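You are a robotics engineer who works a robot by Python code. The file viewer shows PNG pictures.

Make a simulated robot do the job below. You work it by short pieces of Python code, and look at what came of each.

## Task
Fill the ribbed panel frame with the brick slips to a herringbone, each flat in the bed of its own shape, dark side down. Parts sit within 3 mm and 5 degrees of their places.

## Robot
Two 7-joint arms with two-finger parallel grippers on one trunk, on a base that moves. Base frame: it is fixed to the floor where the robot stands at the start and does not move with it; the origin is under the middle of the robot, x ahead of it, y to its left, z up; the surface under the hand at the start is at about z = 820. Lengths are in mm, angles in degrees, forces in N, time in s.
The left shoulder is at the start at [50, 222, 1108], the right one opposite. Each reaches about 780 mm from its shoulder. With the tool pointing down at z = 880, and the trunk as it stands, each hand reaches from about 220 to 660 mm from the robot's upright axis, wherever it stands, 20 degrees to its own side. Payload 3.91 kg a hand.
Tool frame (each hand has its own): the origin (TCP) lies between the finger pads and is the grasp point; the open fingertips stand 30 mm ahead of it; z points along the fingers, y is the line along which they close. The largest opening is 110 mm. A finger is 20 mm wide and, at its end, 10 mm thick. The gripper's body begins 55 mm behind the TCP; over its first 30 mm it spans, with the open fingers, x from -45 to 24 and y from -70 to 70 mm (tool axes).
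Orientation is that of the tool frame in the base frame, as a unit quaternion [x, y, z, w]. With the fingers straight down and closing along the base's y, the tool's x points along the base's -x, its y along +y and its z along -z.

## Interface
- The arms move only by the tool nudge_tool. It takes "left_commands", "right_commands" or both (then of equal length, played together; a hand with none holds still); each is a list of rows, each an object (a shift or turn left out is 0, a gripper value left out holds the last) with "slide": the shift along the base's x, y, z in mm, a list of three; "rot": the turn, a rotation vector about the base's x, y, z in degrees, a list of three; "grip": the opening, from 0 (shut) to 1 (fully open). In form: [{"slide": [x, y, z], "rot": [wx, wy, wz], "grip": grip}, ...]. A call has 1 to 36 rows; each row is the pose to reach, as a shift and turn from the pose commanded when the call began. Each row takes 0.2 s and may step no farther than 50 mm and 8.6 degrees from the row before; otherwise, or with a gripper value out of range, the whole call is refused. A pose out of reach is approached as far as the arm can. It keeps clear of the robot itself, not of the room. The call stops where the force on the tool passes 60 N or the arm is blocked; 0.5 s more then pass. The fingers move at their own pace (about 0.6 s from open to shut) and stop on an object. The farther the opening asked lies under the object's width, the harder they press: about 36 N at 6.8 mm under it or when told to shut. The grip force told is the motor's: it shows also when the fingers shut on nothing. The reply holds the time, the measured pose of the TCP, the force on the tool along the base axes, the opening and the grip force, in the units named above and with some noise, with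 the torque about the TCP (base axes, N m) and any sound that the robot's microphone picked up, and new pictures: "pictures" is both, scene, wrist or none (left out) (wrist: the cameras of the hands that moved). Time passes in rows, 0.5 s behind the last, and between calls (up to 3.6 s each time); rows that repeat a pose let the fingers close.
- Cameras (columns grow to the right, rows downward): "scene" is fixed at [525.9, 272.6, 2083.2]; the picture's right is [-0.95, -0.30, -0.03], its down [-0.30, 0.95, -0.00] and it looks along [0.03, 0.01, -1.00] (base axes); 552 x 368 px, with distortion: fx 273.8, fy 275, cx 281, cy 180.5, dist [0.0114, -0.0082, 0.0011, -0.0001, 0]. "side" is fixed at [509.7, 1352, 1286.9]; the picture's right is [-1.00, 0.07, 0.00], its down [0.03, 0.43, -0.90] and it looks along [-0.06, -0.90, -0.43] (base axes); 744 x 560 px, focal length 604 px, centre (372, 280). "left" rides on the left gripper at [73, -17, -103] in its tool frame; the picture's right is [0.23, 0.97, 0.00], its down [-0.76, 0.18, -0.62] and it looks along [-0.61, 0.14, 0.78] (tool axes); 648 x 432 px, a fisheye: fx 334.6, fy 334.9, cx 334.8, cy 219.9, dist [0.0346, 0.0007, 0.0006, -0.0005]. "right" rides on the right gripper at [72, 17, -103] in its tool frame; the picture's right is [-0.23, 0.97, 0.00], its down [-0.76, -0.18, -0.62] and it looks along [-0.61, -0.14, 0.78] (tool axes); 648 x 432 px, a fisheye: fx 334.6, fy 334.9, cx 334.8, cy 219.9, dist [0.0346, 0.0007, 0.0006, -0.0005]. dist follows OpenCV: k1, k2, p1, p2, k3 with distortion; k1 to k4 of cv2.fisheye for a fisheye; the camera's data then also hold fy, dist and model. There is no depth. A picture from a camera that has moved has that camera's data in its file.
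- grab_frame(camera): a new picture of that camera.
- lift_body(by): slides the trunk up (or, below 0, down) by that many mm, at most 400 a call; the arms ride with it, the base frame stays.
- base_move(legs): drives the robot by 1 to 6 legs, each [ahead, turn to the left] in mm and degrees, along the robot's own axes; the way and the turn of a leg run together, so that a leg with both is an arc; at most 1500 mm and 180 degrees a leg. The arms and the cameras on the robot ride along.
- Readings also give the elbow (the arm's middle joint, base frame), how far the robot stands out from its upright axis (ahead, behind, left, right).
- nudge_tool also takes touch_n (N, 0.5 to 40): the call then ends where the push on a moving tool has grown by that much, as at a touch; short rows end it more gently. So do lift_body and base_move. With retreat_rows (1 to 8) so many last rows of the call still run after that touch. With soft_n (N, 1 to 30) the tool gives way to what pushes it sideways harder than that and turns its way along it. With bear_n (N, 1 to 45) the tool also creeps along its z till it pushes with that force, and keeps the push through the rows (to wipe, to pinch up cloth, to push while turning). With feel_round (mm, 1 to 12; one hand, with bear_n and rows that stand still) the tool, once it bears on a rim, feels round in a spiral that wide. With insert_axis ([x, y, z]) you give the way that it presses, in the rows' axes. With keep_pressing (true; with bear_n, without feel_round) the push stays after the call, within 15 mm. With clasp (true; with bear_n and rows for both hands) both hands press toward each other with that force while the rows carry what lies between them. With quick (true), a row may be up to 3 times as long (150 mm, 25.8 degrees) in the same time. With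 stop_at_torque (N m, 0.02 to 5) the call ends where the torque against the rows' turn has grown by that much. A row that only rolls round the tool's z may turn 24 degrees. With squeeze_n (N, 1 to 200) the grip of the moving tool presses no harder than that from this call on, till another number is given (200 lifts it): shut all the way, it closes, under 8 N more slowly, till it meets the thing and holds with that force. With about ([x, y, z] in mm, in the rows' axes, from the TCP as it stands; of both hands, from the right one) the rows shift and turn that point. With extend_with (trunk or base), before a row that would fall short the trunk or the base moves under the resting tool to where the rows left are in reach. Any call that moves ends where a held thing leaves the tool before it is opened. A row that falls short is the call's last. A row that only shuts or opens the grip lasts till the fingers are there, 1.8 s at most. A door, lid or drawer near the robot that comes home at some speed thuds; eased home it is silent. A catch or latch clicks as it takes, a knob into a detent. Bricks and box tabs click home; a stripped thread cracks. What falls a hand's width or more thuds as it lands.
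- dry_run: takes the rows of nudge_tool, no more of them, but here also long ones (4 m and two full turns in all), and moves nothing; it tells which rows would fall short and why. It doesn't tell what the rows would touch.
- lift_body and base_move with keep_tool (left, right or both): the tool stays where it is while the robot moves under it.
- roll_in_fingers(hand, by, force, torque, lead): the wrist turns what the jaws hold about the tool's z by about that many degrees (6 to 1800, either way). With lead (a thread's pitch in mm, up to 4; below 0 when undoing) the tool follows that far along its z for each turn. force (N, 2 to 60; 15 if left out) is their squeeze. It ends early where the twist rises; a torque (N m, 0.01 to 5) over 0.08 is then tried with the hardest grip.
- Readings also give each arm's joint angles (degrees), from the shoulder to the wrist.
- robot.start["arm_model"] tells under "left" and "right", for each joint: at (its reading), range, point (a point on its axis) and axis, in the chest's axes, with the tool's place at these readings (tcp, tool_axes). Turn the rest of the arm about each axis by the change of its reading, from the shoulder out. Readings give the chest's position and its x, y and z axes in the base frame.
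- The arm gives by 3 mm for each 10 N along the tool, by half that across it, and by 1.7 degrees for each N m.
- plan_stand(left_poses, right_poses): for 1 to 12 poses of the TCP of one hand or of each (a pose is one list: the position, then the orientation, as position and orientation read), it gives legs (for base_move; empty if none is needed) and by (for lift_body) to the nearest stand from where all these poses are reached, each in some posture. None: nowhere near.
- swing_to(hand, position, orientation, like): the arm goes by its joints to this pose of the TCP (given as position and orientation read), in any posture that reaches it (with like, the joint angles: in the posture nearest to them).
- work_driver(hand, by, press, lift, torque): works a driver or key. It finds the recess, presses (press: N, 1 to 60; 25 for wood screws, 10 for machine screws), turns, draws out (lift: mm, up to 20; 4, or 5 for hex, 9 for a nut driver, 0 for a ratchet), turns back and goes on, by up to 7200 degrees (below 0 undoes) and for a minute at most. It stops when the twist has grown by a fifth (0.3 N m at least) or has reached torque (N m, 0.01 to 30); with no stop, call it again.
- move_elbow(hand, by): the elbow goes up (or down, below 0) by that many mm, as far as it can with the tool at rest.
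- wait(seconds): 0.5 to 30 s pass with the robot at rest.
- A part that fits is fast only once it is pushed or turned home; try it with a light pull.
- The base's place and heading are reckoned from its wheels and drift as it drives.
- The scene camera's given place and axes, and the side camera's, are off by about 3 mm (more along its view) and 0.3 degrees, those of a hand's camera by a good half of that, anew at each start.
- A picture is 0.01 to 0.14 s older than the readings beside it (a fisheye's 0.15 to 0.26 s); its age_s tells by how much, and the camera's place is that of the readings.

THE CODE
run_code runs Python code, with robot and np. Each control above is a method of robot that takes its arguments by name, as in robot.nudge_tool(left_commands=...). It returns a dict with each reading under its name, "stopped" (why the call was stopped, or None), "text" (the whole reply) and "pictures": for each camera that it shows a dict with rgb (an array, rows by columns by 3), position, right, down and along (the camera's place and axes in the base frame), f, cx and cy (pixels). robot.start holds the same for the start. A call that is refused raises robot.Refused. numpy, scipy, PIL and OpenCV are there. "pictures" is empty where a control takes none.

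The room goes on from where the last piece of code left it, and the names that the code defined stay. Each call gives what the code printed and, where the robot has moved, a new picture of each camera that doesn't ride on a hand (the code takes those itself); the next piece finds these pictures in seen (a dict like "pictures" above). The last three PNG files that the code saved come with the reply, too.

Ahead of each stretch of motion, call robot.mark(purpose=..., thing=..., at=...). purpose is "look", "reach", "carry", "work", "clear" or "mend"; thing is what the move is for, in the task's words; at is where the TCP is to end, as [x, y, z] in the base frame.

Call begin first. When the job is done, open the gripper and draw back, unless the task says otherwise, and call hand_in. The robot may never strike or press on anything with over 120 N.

Request:
begin()

```text
The code runs in /workdir/runs/start0.
time: 0.0
left_position: [440.5, 286.0, 1075.2]
left_orientation: [-0.001, 1.0, 0.001, 0.001]
left_contact_force: [0.0, 0.6, -0.7]
left_moment: [0.01, -0.01, 0.01]
left_gripper_width: 110.1
left_finger_force: 0.1
left_joint angles: [98.7, 53.9, -71.7, 94.7, -82.1, 114.7, -136.5]
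left_elbow: [237.5, 449.7, 1142.1]
right_position: [400.2, -54.0, 1113.1]
right_orientation: [0.0, 1.0, 0.0, 0.001]
right_contact_force: [-0.8, -0.7, -1.2]
right_moment: [0.04, 0.0, 0.03]
right_gripper_width: 109.7
right_finger_force: 0.0
right_joint angles: [102.4, 19.7, -68.2, 92.6, -75.8, 114.8, -101.7]
right_elbow: [331.6, -307.1, 1175.8]
trunk travel left (down, up): [-350.0, 132.0]
robot x, y, heading: [3.5, 0.5, -0.1]
stands out: [489.0, 293.0, 520.0, 372.0]
chest position: [0.8, -0.4, 1107.5]
chest axes: [[1.0, 0.0, 0.0], [0.0, 1.0, 0.0], [0.0, 0.0, 1.0]]
at 0 s; pictures: scene, side
```

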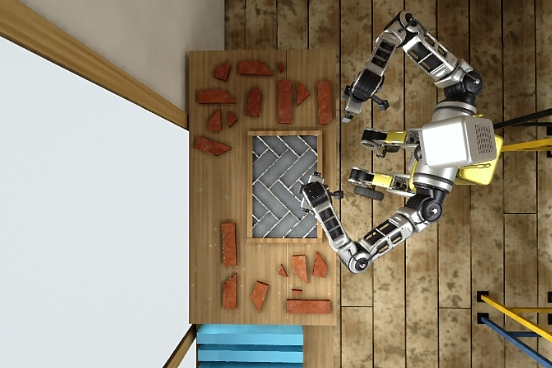

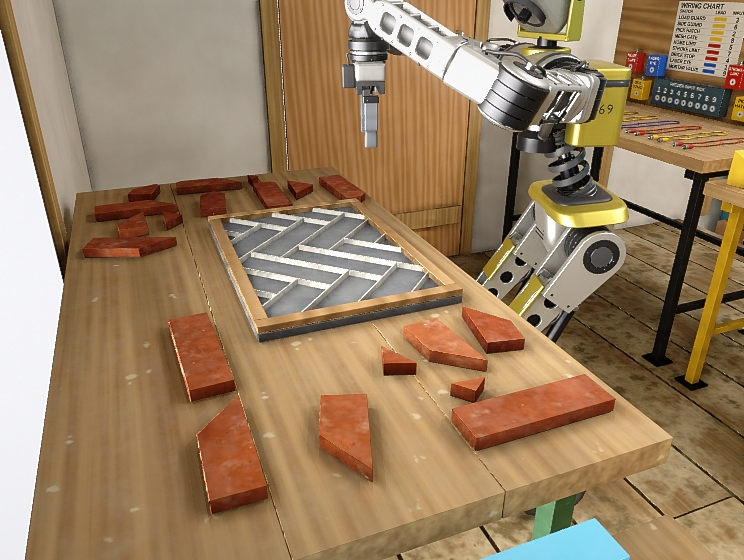

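```python
import cv2, pickle, os
from PIL import Image
print(robot.start.keys())
for k,v in robot.start.items():
    if k not in('pictures','text'): print(k,v)
P=robot.start['pictures']
for k,v in P.items(): print(k,{a:(b if a!='rgb' else b.shape) for a,b in v.items()})
def save(name,img,s=1):
    im=Image.fromarray(img)
    if s!=1: im=im.resize((int(im.width*s),int(im.height*s)),Image.BICUBIC)
    im.save(name)
sc=P['scene']['rgb']
save('scene0.png',sc[30:345,170:400],4)
L=robot.grab_frame(camera='left'); R=robot.grab_frame(camera='right')
print(L.keys())
print({a:(b if a!='rgb' else b.shape) for a,b in L['pictures']['left'].items()})
save('l.png',L['pictures']['left']['rgb'],2);save('r.png',R['pictures']['right']['rgb'],2)
```

```text
dict_keys(['stopped', 'text', 'time', 'left_position', 'left_orientation', 'left_contact_force', 'left_moment', 'left_gripper_width', 'left_finger_force', 'left_joint angles', 'left_elbow', 'right_position', 'right_orientation', 'right_contact_force', 'right_moment', 'right_gripper_width', 'right_finger_force', 'right_joint angles', 'right_elbow', 'trunk travel left (down, up)', 'robot x, y, heading', 'stands out', 'chest position', 'chest axes', 'pictures', 'arm_model'])
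stopped None
time 0.0
left_position [440.5, 286.0, 1075.2]
left_orientation [-0.001, 1.0, 0.001, 0.001]
left_contact_force [0.0, 0.6, -0.7]
left_moment [0.01, -0.01, 0.01]
left_gripper_width 110.1
left_finger_force 0.1
left_joint angles [98.7, 53.9, -71.7, 94.7, -82.1, 114.7, -136.5]
left_elbow [237.5, 449.7, 1142.1]
right_position [400.2, -54.0, 1113.1]
right_orientation [0.0, 1.0, 0.0, 0.001]
right_contact_force [-0.8, -0.7, -1.2]
right_moment [0.04, 0.0, 0.03]
right_gripper_width 109.7
right_finger_force 0.0
right_joint angles [102.4, 19.7, -68.2, 92.6, -75.8, 114.8, -101.7]
right_elbow [331.6, -307.1, 1175.8]
trunk travel left (down, up) [-350.0, 132.0]
robot x, y, heading [3.5, 0.5, -0.1]
stands out [489.0, 293.0, 520.0, 372.0]
chest position [0.8, -0.4, 1107.5]
chest axes [[1.0, 0.0, 0.0], [0.0, 1.0, 0.0], [0.0, 0.0, 1.0]]
arm_model {'left': {'at': [98.73, 53.9, -71.71, 94.74, -82.1, 114.68, -136.51], 'range': [[-66.0, 170.0], [-23.0, 147.0], [-147.0, 147.0], [2.0, 144.0], [-164.0, 164.0], [-115.0, 115.0], [-172.0, 172.0]], 'point': [[50.0, 157.8, 0.0], [50.0, 222.2, 0.0], [102.0, 294.4, 8.0], [237.5, 451.5, 35.2], [311.1, 409.1, 76.2], [440.4, 286.9, 158.0], [440.4, 286.8, 103.0]], 'axis': [[0.0, -1.0, 0.0], [-0.1518, 0.0, 0.9884], [-0.5824, -0.808, -0.0895], [0.3948, -0.1849, -0.9], [-0.66, 0.6244, -0.4178], [0.6874, 0.7263, -0.0005], [0.0001, 0.0005, 1.0]], 'slides': [False, False, False, False, False, False, False], 'tcp': [440.4, 286.8, -32.0], 'tool_axes': [[-1.0, -0.0012, 0.0001], [-0.0012, 1.0, -0.0005], [-0.0001, -0.0005, -1.0]]}, 'right': {'at': [102.45, 19.68, -68.25, 92.56, -75.85, 114.82, -101.71], 'range': [[-66.0, 170.0], [-23.0, 147.0], [-147.0, 147.0], [2.0, 144.0], [-164.0, 164.0], [-115.0, 115.0], [-172.0, 172.0]], 'point': [[50.0, -157.8, 0.0],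 [50.0, -222.2, 0.0], [132.1, -252.3, 18.1], [328.1, -305.0, 69.0], [363.7, -229.0, 112.1], [399.8, -55.0, 194.3], [399.8, -55.0, 139.3]], 'axis': [[0.0, -1.0, 0.0], [0.2156, 0.0, -0.9765], [0.9194, -0.3368, 0.203], [-0.3221, -0.3489, 0.8801], [0.1843, 0.8887, 0.4198], [-0.9792, 0.203, -0.0001], [0.0001, 0.0001, -1.0]], 'slides': [False, False, False, False, False, False, False], 'tcp': [399.8, -55.0, 4.3], 'tool_axes': [[-1.0, 0.0001, -0.0001], [0.0001, 1.0, 0.0001], [0.0001, 0.0001, -1.0]]}}
scene {'position': array([ 525.9,  272.6, 2083.2]), 'right': array([-0.9521, -0.3041, -0.0332]), 'down': array([-0.3042,  0.9526, -0.0025]), 'along': array([ 0.0324,  0.0077, -0.9994]), 'f': 273.8, 'cx': 281.0, 'cy': 180.5, 'fy': 275.0, 'dist': array([ 0.0114, -0.0082,  0.0011, -0.0001,  0.    ]), 'model': 'radial', 'age_s': 0.042, 'rgb': (368, 552, 3)}
right {'position': array([ 328.7,  -38.5, 1215.1]), 'right': array([ 0.2274,  0.9738, -0.0011]), 'down': array([ 0.762 , -0.1772,  0.6227]), 'along': array([ 0.6062, -0.1425, -0.7824]), 'f': 334.6, 'cx': 334.8, 'cy': 219.9, 'fy': 334.9, 'dist': array([ 0.0346,  0.0007,  0.0006, -0.0005]), 'model': 'fisheye', 'age_s': 0.214, 'rgb': (432, 648, 3)}
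left {'position': array([ 369.1,  268.9, 1178.4]), 'right': array([-2.281e-01,  9.737e-01,  2.000e-04]), 'down': array([0.7622, 0.1785, 0.6223]), 'along': array([ 0.6058,  0.1421, -0.7828]), 'f': 334.6, 'cx': 334.8, 'cy': 219.9, 'fy': 334.9, 'dist': array([ 0.0346,  0.0007,  0.0006, -0.0005]), 'model': 'fisheye', 'age_s': 0.247, 'rgb': (432, 648, 3)}
side {'position': array([ 509.7, 1352. , 1286.9]), 'right': array([-0.9977,  0.0671,  0.    ]), 'down': array([ 0.0292,  0.434 , -0.9004]), 'along': array([-0.0604, -0.8984, -0.435 ]), 'f': 604.2, 'cx': 372.0, 'cy': 280.0, 'age_s': 0.038, 'rgb': (560, 744, 3)}
dict_keys(['stopped', 'text', 'taken', 'pictures'])
{'position': array([ 369.1,  268.9, 1178.4]), 'right': array([-2.281e-01,  9.737e-01,  2.000e-04]), 'down': array([0.7622, 0.1785, 0.6223]), 'along': array([ 0.6058,  0.1421, -0.7828]), 'f': 334.6, 'cx': 334.8, 'cy': 219.9, 'fy': 334.9, 'dist': array([ 0.0346,  0.0007,  0.0006, -0.0005]), 'model': 'fisheye', 'age_s': 0.247, 'rgb': (432, 648, 3)}
at 0 s; pictures: scene0.png, l.png, r.png
```

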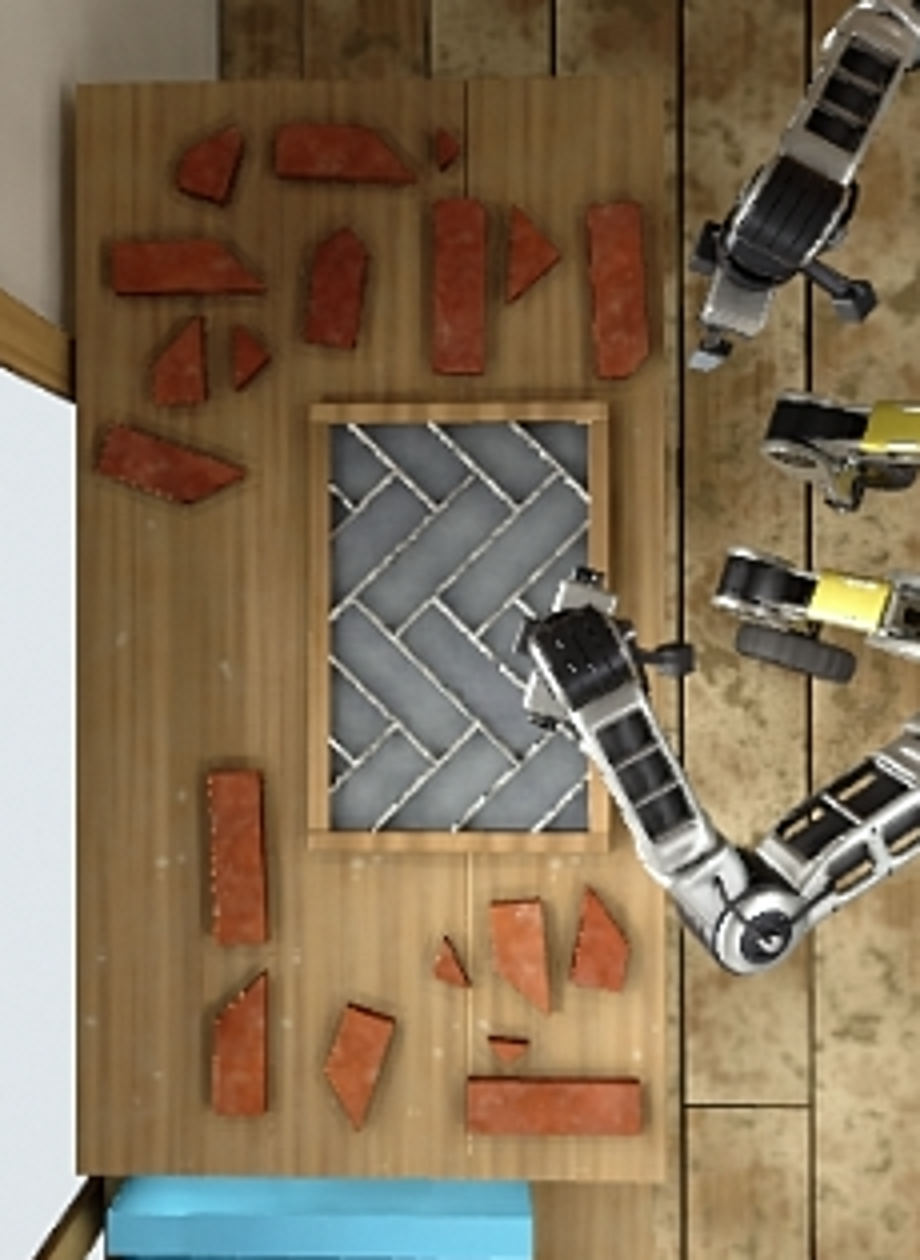

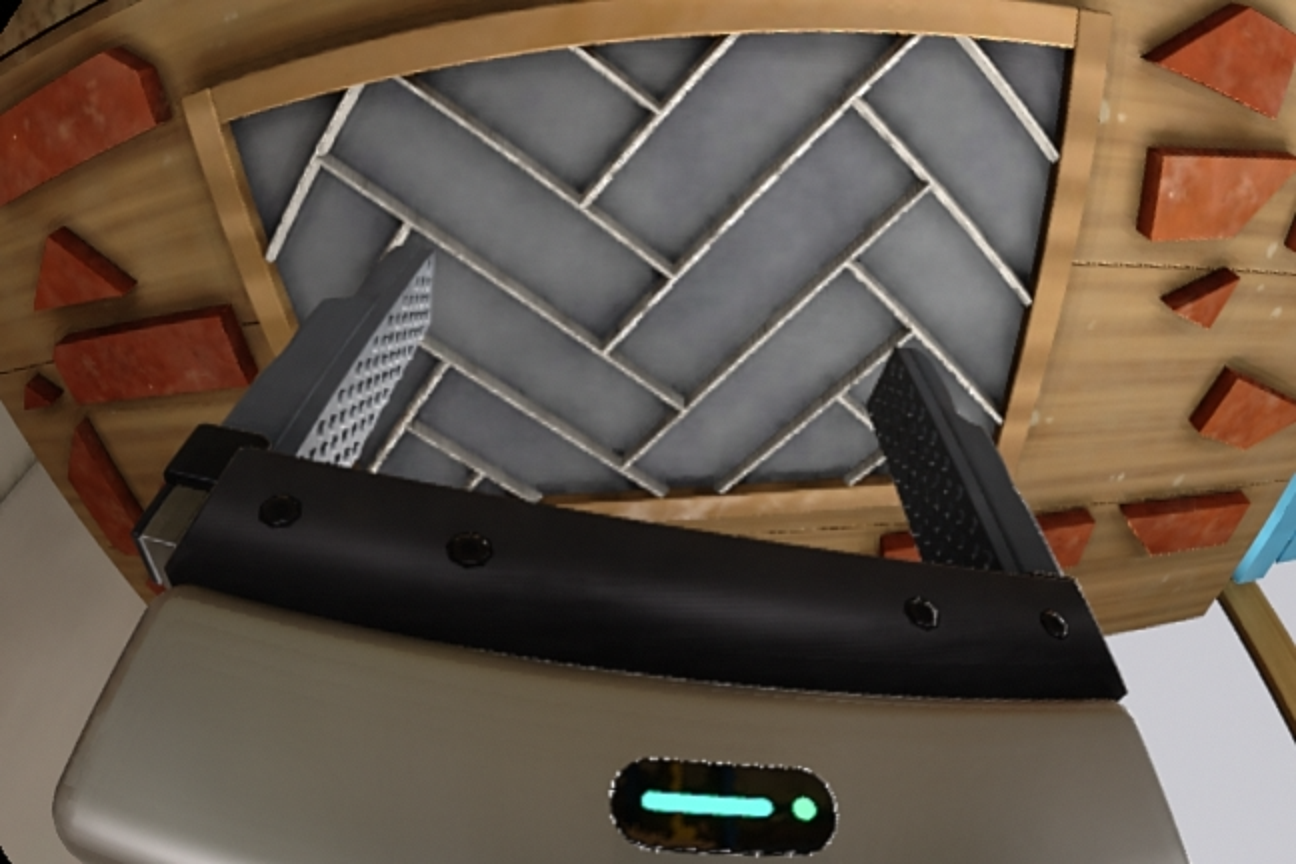

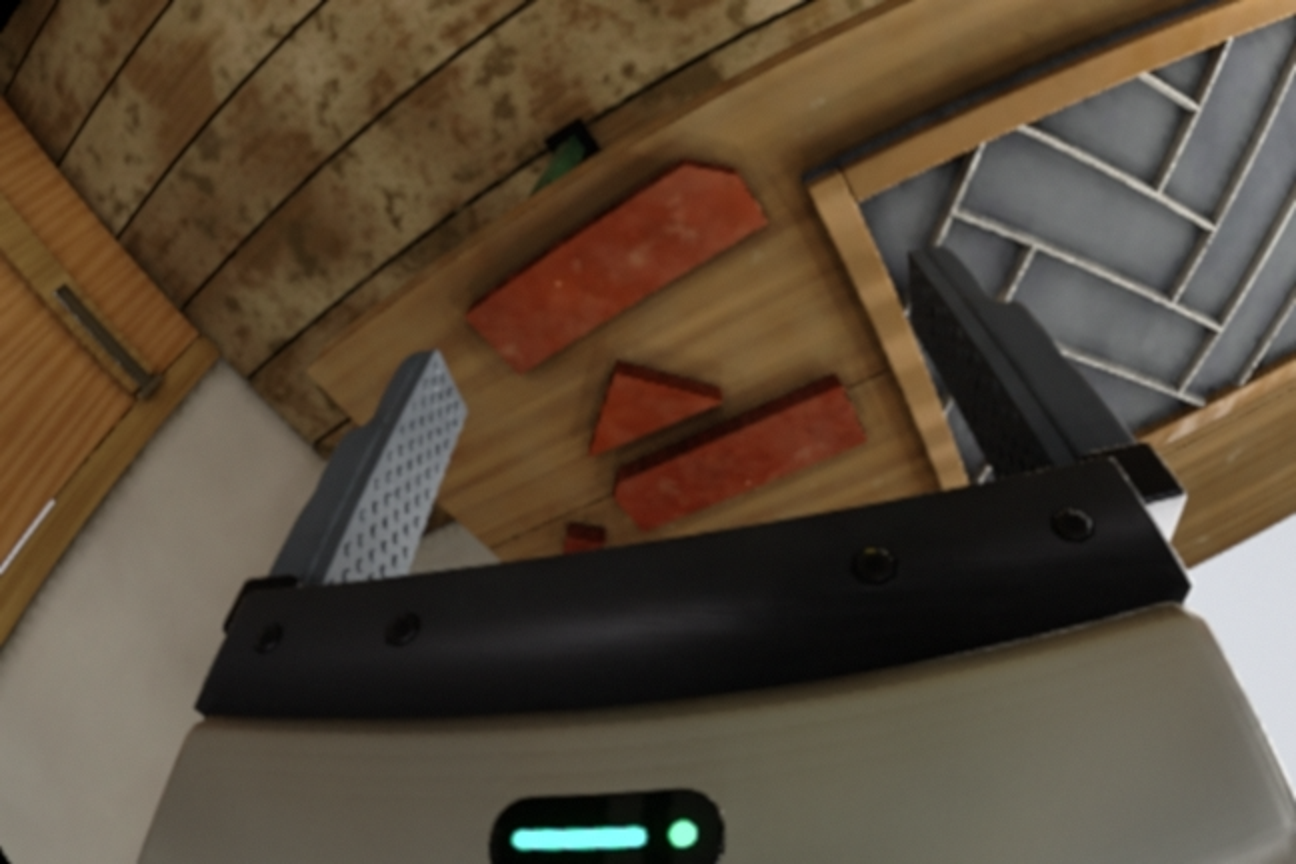

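```python
import time
from scipy.spatial.transform import Rotation as Rot
from PIL import ImageDraw
def camR(c): 
    R=np.array([c['right'],c['down'],c['along']],float)
    u,s,vt=np.linalg.svd(R); return u@vt
def proj(c,X):
    X=np.asarray(X,float); sh=X.shape[:-1]
    p=(X.reshape(-1,3)-c['position'])@camR(c).T
    f=c['f'];fy=c.get('fy',f); m=c.get('model')
    if m=='fisheye':
        r=np.hypot(p[:,0],p[:,1])+1e-12; th=np.arctan2(r,p[:,2]); k=c['dist']
        td=th*(1+k[0]*th**2+k[1]*th**4+k[2]*th**6+k[3]*th**8)
        x=p[:,0]/r*td;y=p[:,1]/r*td
    else:
        x=p[:,0]/p[:,2];y=p[:,1]/p[:,2]
        if m=='radial':
            k1,k2,p1,p2,k3=c['dist'];r2=x*x+y*y;g=1+k1*r2+k2*r2**2+k3*r2**3
            x,y=x*g+2*p1*x*y+p2*(r2+2*x*x), y*g+p1*(r2+2*y*y)+2*p2*x*y
    return np.stack([f*x+c['cx'],fy*y+c['cy']],-1).reshape(sh+(2,))
def ray(c,uv):
    uv=np.asarray(uv,float); sh=uv.shape[:-1]; uv=uv.reshape(-1,2)
    f=c['f'];fy=c.get('fy',f); m=c.get('model')
    x=(uv[:,0]-c['cx'])/f;y=(uv[:,1]-c['cy'])/fy
    if m=='fisheye':
        td=np.hypot(x,y)+1e-12;th=td.copy();k=c['dist']
        for i in range(20): th=td/(1+k[0]*th**2+k[1]*th**4+k[2]*th**6+k[3]*th**8)
        d=np.stack([x/td*np.sin(th),y/td*np.sin(th),np.cos(th)],-1)
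    else:
        if m=='radial':
            k1,k2,p1,p2,k3=c['dist'];x0,y0=x.copy(),y.copy()
            for i in range(20):
                r2=x*x+y*y;g=1+k1*r2+k2*r2**2+k3*r2**3
                x,y=(x0-2*p1*x*y-p2*(r2+2*x*x))/g,(y0-p1*(r2+2*y*y)-2*p2*x*y)/g
        d=np.stack([x,y,np.ones_like(x)],-1)
    d=d@camR(c); d/=np.linalg.norm(d,axis=1)[:,None]
    return d.reshape(sh+(3,))
def onz(c,uv,z):
    d=ray(c,uv); t=(z-c['position'][2])/d[...,2]
    return c['position']+d*t[...,None]
def tri(obs):
    A=np.zeros((3,3));b=np.zeros(3)
    for c,uv in obs:
        d=ray(c,uv);M=np.eye(3)-np.outer(d,d);A+=M;b+=M@c['position']
    X=np.linalg.solve(A,b)
    return X,[np.round(proj(c,X)-uv,1) for c,uv in obs]
def top(c,z,x0,x1,y0,y1,s=1.0):
    # picture: up = +x, left = +y
    W=int((y1-y0)*s);H=int((x1-x0)*s)
    yy,xx=np.meshgrid(y1-(np.arange(W)+.5)/s,x1-(np.arange(H)+.5)/s)
    uv=proj(c,np.stack([xx,yy,np.full_like(xx,z)],-1)).astype(np.float32)
    return cv2.remap(c['rgb'],uv[...,0],uv[...,1],cv2.INTER_CUBIC)
def avg(cam,n=6):
    fs=[robot.grab_frame(camera=cam)['pictures'][cam] for i in range(n)]
    c=dict(fs[0]); c['rgb']=np.clip(np.mean([f['rgb'].astype(float) for f in fs],0)+.5,0,255).astype(np.uint8)
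    for k in('position','right','down','along'): c[k]=np.mean([f[k] for f in fs],0)
    return c
t=time.time()
C0={k:avg(k,6) for k in('scene','side','left','right')}
print(time.time()-t)
pickle.dump(C0,open('C0.pkl','wb'))
save('t1.png',top(C0['scene'],838,100,1200,-450,950,1))
save('t2.png',top(C0['side'],838,100,1200,-450,950,1))
save('t3.png',C0['side']['rgb'][150:540,60:660],2.6)
```

```text
19.09198498725891
at 0 s; pictures: t1.png, t2.png, t3.png
```

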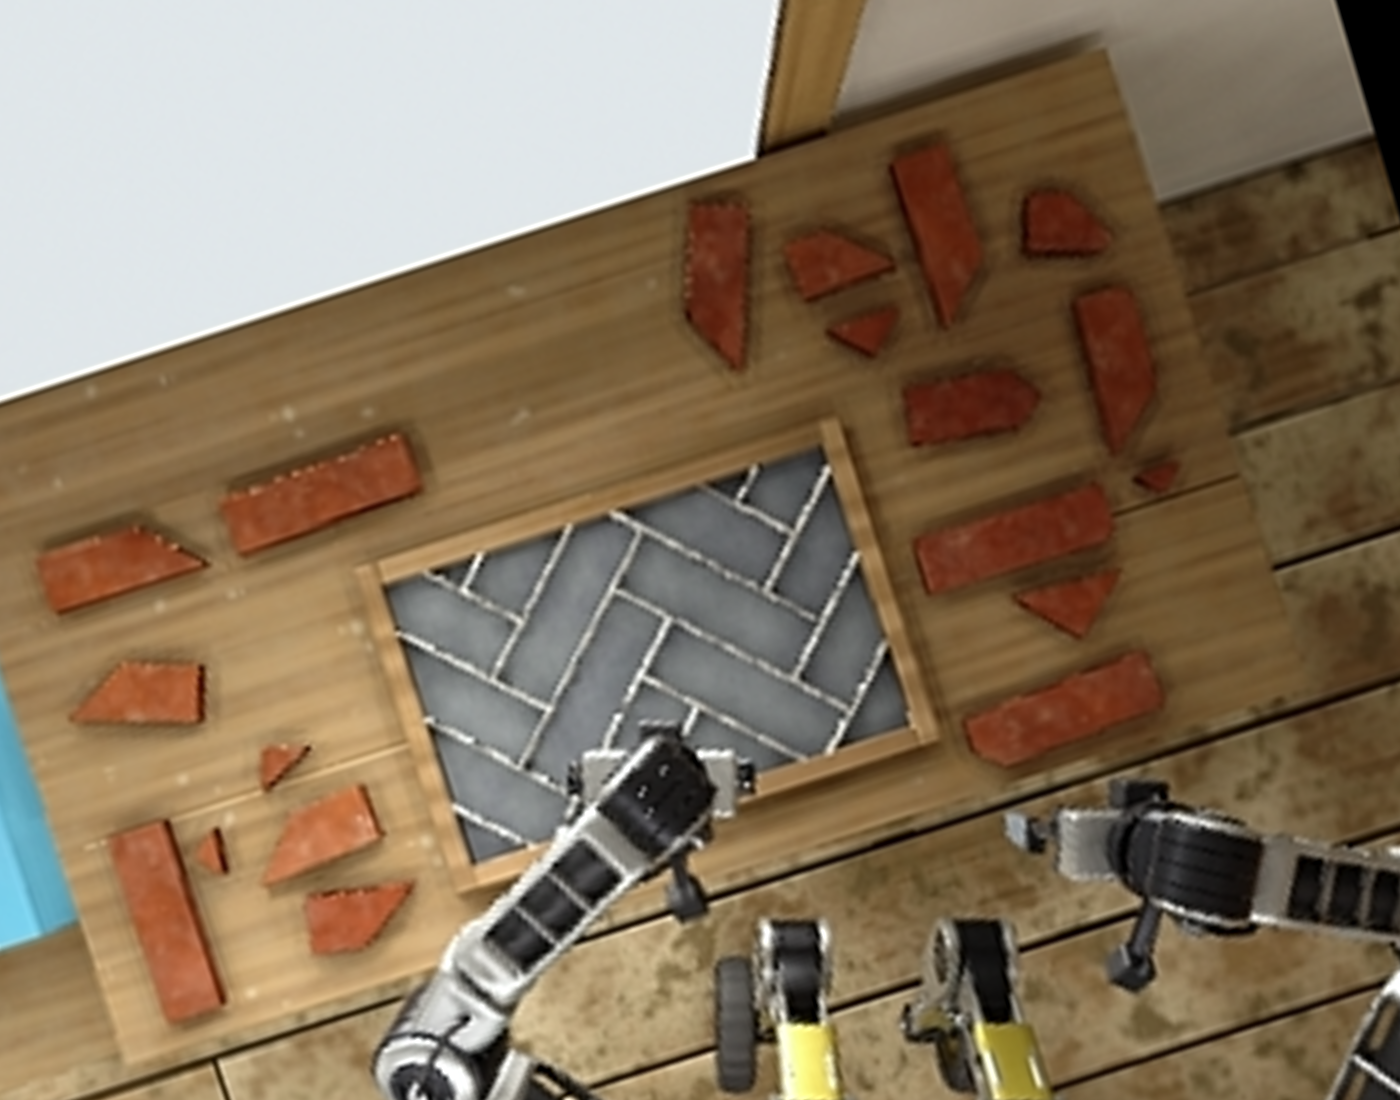

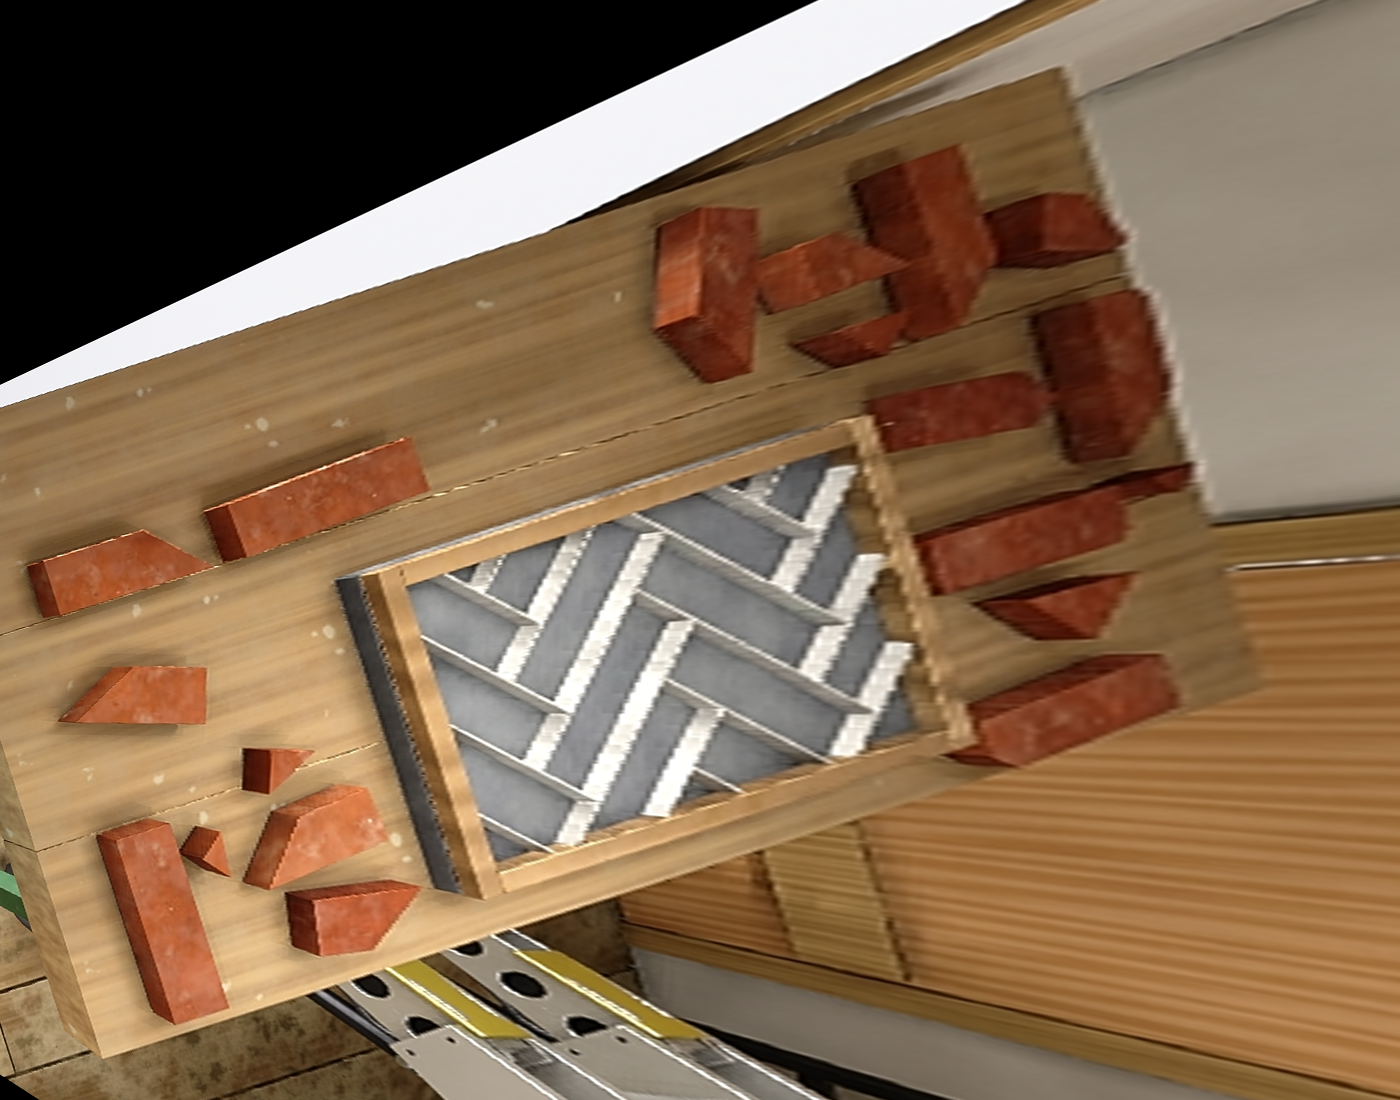

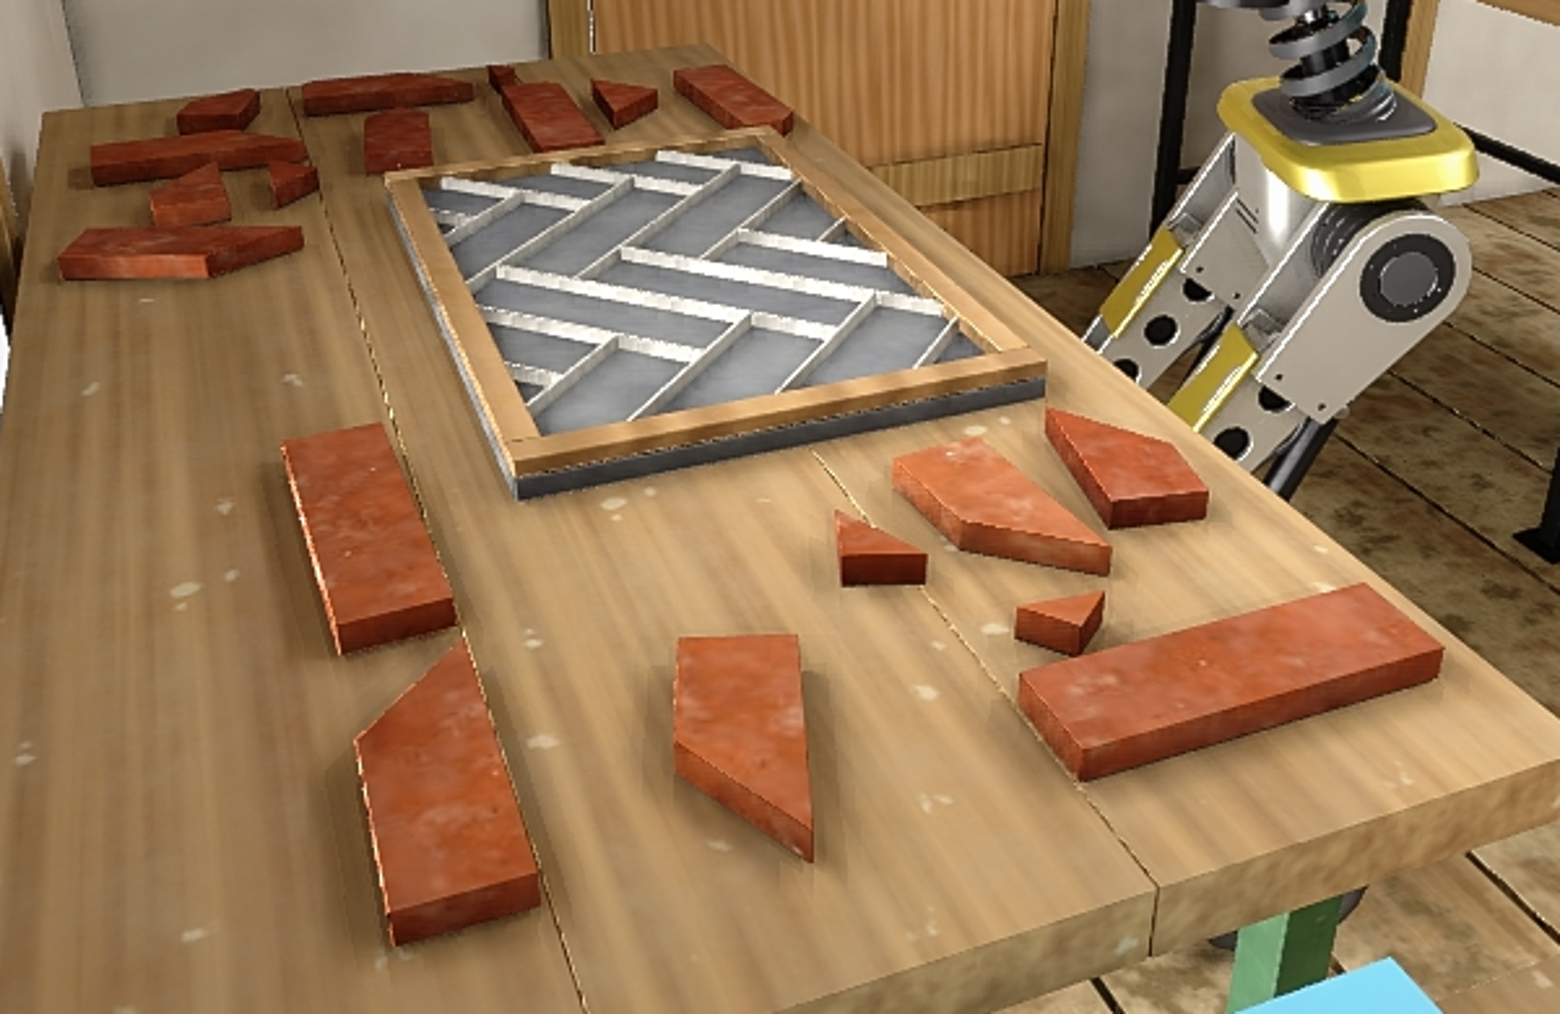

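```python
save('t1.png',top(C0['left'],845,280,820,-40,640,2.2))
save('t2.png',C0['side']['rgb'][190:350,195:475],5.5)
save('t3.png',C0['left']['rgb'][0:290,60:600],3)
```

```text
at 0 s; pictures: t1.png, t2.png, t3.png
```

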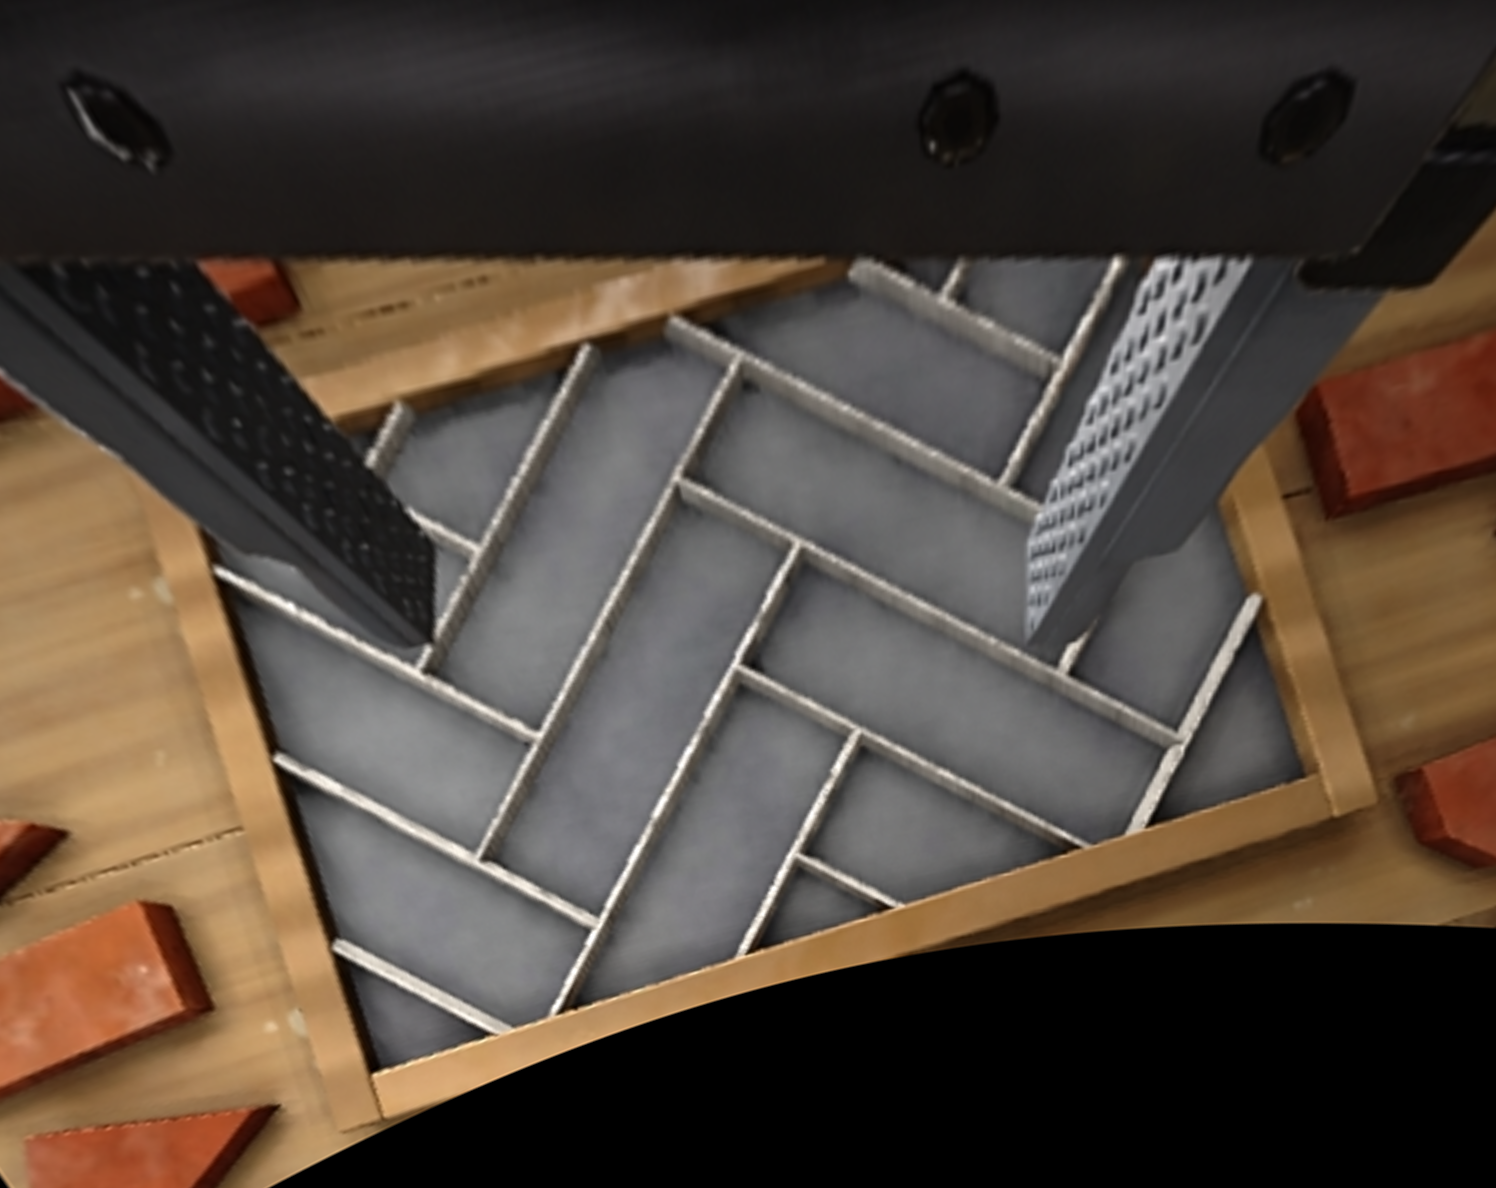

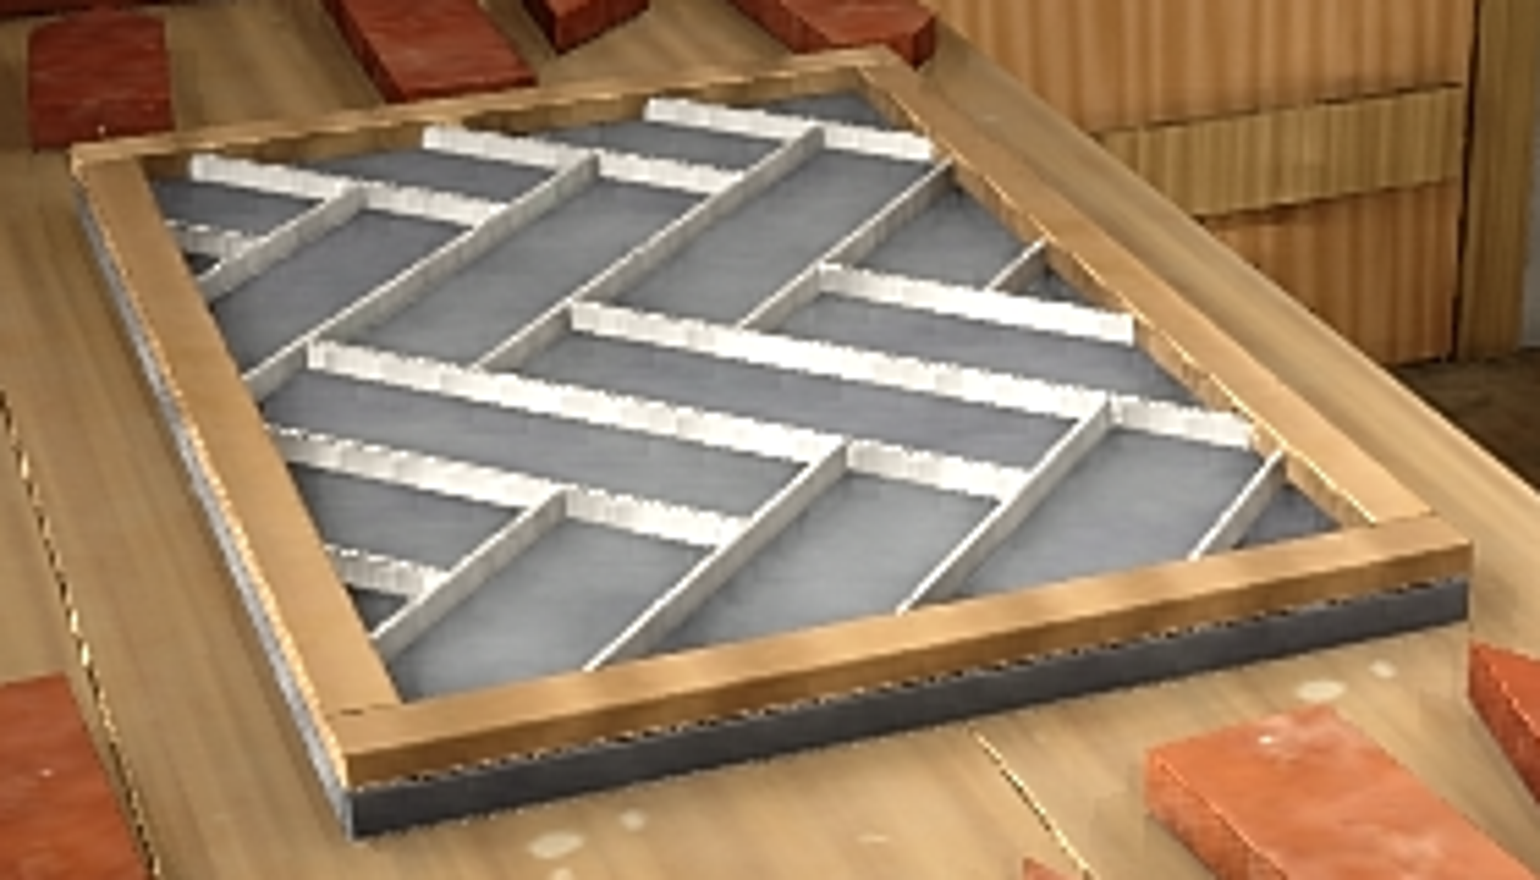

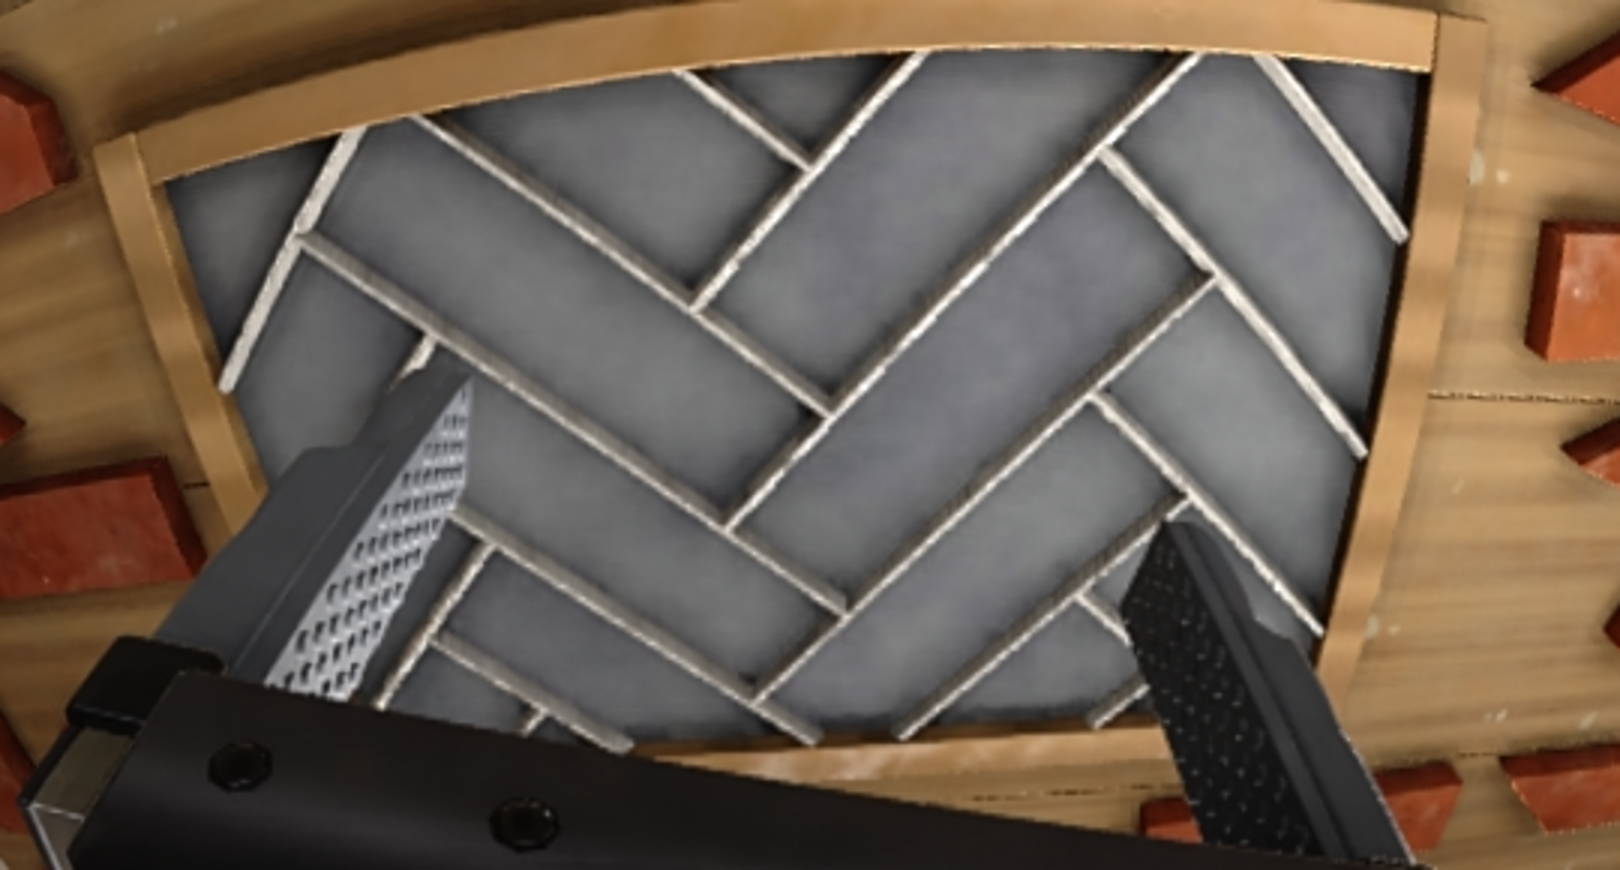

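```python
src = r'''
import numpy as np, cv2
from scipy.optimize import least_squares
from scipy.ndimage import map_coordinates, gaussian_filter1d
from scipy.spatial.transform import Rotation as Rot
def R2(d):
    a=np.radians(d);return np.array([[np.cos(a),-np.sin(a)],[np.sin(a),np.cos(a)]])
def clip(poly,n,d):   # keep n.p<=d
    out=[];m=len(poly)
    for i in range(m):
        p,q=poly[i],poly[(i+1)%m];a,b=p@n-d,q@n-d
        if a<=0: out.append(p)
        if a*b<0: out.append(p+(q-p)*a/(a-b))
    return np.array(out)
def area(p): return .5*np.sum(p[:,0]*np.roll(p[:,1],-1)-p[:,1]*np.roll(p[:,0],-1))
def cent(p):
    q=np.roll(p,-1,0);c=p[:,0]*q[:,1]-p[:,1]*q[:,0];return ((p+q)*c[:,None]).sum(0)/(3*c.sum())
AB=np.array([[-1,-1],[-1,1]])/np.sqrt(2)
def rects(G):
    W,L=G['W'],G['L'];r={}
    for k in range(-3,3): r['B%d'%k]=(k*W,(k+1)*W,k*W,k*W+L)
    for k in range(-2,3): r['A%d'%k]=(k*W,k*W+L,(k-1)*W,k*W)
    for k in range(-1,3): r['C%d'%k]=(k*W-L,k*W,L+(k-1)*W,L+k*W)
    for k in range(-2,2): r['D%d'%k]=(L+k*W,L+(k+1)*W,k*W-L,k*W)
    return r
def abpoly(G,r,g,g2):
    a0,a1,b0,b1=r
    p=np.array([[a0+g,b0+g],[a0+g,b1-g],[a1-g,b1-g],[a1-g,b0+g]])@AB+np.array([G['o1'],G['o2']])
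    for n,d in(((1,0),G['h1']),((-1,0),G['h1']),((0,1),G['h2']),((0,-1),G['h2'])):
        p=clip(p,np.array(n,float),d-g2)
        if len(p)==0: return p
    if area(p)<0:p=p[::-1]
    return p
def beds(G): return {k:abpoly(G,r,G['tr']/2,0) for k,r in rects(G).items()}
def slipshapes(G): return {k:abpoly(G,r,G['g'],G['g2']) for k,r in rects(G).items()}
'''
exec(src)
G=dict(fx=543,fy=300,fyaw=17.5,h1=145,h2=227,rw=20,zt=820,zb=832,zr=844,zm=844,W=62.2,L=194.5,tr=3,g=2.5,g2=1.5,T=20)
o=R2(-17.5)@(np.array([601.8,331.8])-[543,300]);G['o1'],G['o2']=o
def F2W(G,p): return np.asarray(p)@R2(G['fyaw']).T+np.array([G['fx'],G['fy']])
def drawpoly(im,c,p,z,s,col,off=(0,0),n=8):
    p=np.asarray(p);pts=np.concatenate([np.linspace(p[i],p[(i+1)%len(p)],n,endpoint=False) for i in range(len(p))])
    if pts.shape[1]==2: pts=np.c_[pts,np.full(len(pts),z)]
    uv=(proj(c,pts)-off+.5)*s-.5
    cv2.polylines(im,[np.round(uv*16).astype(np.int32)],True,col,1,cv2.LINE_AA,4)
def big(c,s,roi=None):
    im=c['rgb'] if roi is None else c['rgb'][roi[1]:roi[3],roi[0]:roi[2]]
    return cv2.resize(im,None,fx=s,fy=s,interpolation=cv2.INTER_CUBIC)
for nm,s,roi in(('left',2.5,(0,0,648,320)),('side',5,(195,190,475,350))):
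    im=big(C0[nm],s,roi)
    for k,p in beds(G).items(): drawpoly(im,C0[nm],F2W(G,p),G['zr'],s,(0,255,0),roi[:2])
    save('o_%s.png'%nm,im)
im=np.full((700,1000,3),255,np.uint8)
for k,p in slipshapes(G).items():
    q=np.c_[500-2*p[:,1],350-2*p[:,0]]
    cv2.polylines(im,[q.astype(np.int32)],True,(200,0,0),1,cv2.LINE_AA)
    c=cent(q);cv2.putText(im,k,(int(c[0])-15,int(c[1])+5),0,.6,(0,0,0),1,cv2.LINE_AA)
    print(k,round(area(p)),np.round(np.linalg.norm(p-np.roll(p,-1,0),axis=1),1))
save('plan.png',im)
```

```text
Traceback (most recent call last):
  File "code4", line 52, in <module>
    for k,p in beds(G).items(): drawpoly(im,C0[nm],F2W(G,p),G['zr'],s,(0,255,0),roi[:2])
                                                   ~~~^^^^^
  File "code4", line 41, in F2W
    def F2W(G,p): return np.asarray(p)@R2(G['fyaw']).T+np.array([G['fx'],G['fy']])
                         ~~~~~~~~~~~~~^~~~~~~~~~~~~~~~
ValueError: matmul: Input operand 1 has a mismatch in its core dimension 0, with gufunc signature (n?,k),(k,m?)->(n?,m?) (size 2 is different from 0)
at 0 s; pictures: none, as the robot has not moved
```

```python
def rects(G):
    W,L=G['W'],G['L'];r={}
    for k in range(-2,3): r['B%d'%k]=(k*W,(k+1)*W,k*W,k*W+L)
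    for k in range(-2,3): r['A%d'%k]=(k*W,k*W+L,(k-1)*W,k*W)
    for k in range(-2,3): r['C%d'%k]=(k*W-L,k*W,L+(k-1)*W,L+k*W)
    for k in range(-2,2): r['D%d'%k]=(L+k*W,L+(k+1)*W,k*W-L,k*W)
    return r
for nm,s,roi in(('left',2.5,(0,0,648,320)),('side',5,(195,190,475,350))):
    im=big(C0[nm],s,roi)
    for k,p in beds(G).items(): drawpoly(im,C0[nm],F2W(G,p),G['zr'],s,(0,255,0),roi[:2])
    save('o_%s.png'%nm,im)
im=np.full((700,1000,3),255,np.uint8)
for k,p in slipshapes(G).items():
    q=np.c_[500-2*p[:,1],350-2*p[:,0]]
    cv2.polylines(im,[q.astype(np.int32)],True,(200,0,0),1,cv2.LINE_AA)
    c=cent(q);cv2.putText(im,k,(int(c[0])-15,int(c[1])+5),0,.6,(0,0,0),1,cv2.LINE_AA)
    print(k,round(area(p)),np.round(np.linalg.norm(p-np.roll(p,-1,0),axis=1),1))
save('plan.png',im)
```

```text
B-2 4828 [ 55.8  57.2 113.   80.9]
B-1 10796 [180.2  57.2 189.5  47.9  13.1]
B0 10839 [189.5  57.2 189.5  57.2]
B1 7880 [166.4  80.9 109.2  57.2]
B2 881 [42.  59.4 42. ]
A-2 1291 [50.8 50.8 71.9]
A-1 8386 [175.2  57.2 118.   80.9]
A0 10839 [ 57.2 189.5  57.2 189.5]
A1 10675 [ 57.2 171.4  25.6  39.1 189.5]
A2 4323 [ 57.2  47.   80.9 104.2]
C-2 1291 [50.8 50.8 71.9]
C-1 7206 [106.5  57.2 118.   32.3  48.6]
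C0 7729 [106.5  57.2 163.7  80.9]
C1 7565 [ 88.4  25.6  39.1 163.7  80.9]
C2 1536 [55.4 78.4 55.4]
D-2 4557 [55.8 57.2 80.1 23.3 57.6]
D-1 6217 [137.3  57.2  80.1  80.9]
D0 6217 [137.3  57.2  80.1  80.9]
D1 3258 [114.2  80.7  80.7]
at 0 s; pictures: o_left.png, o_side.png, plan.png
```

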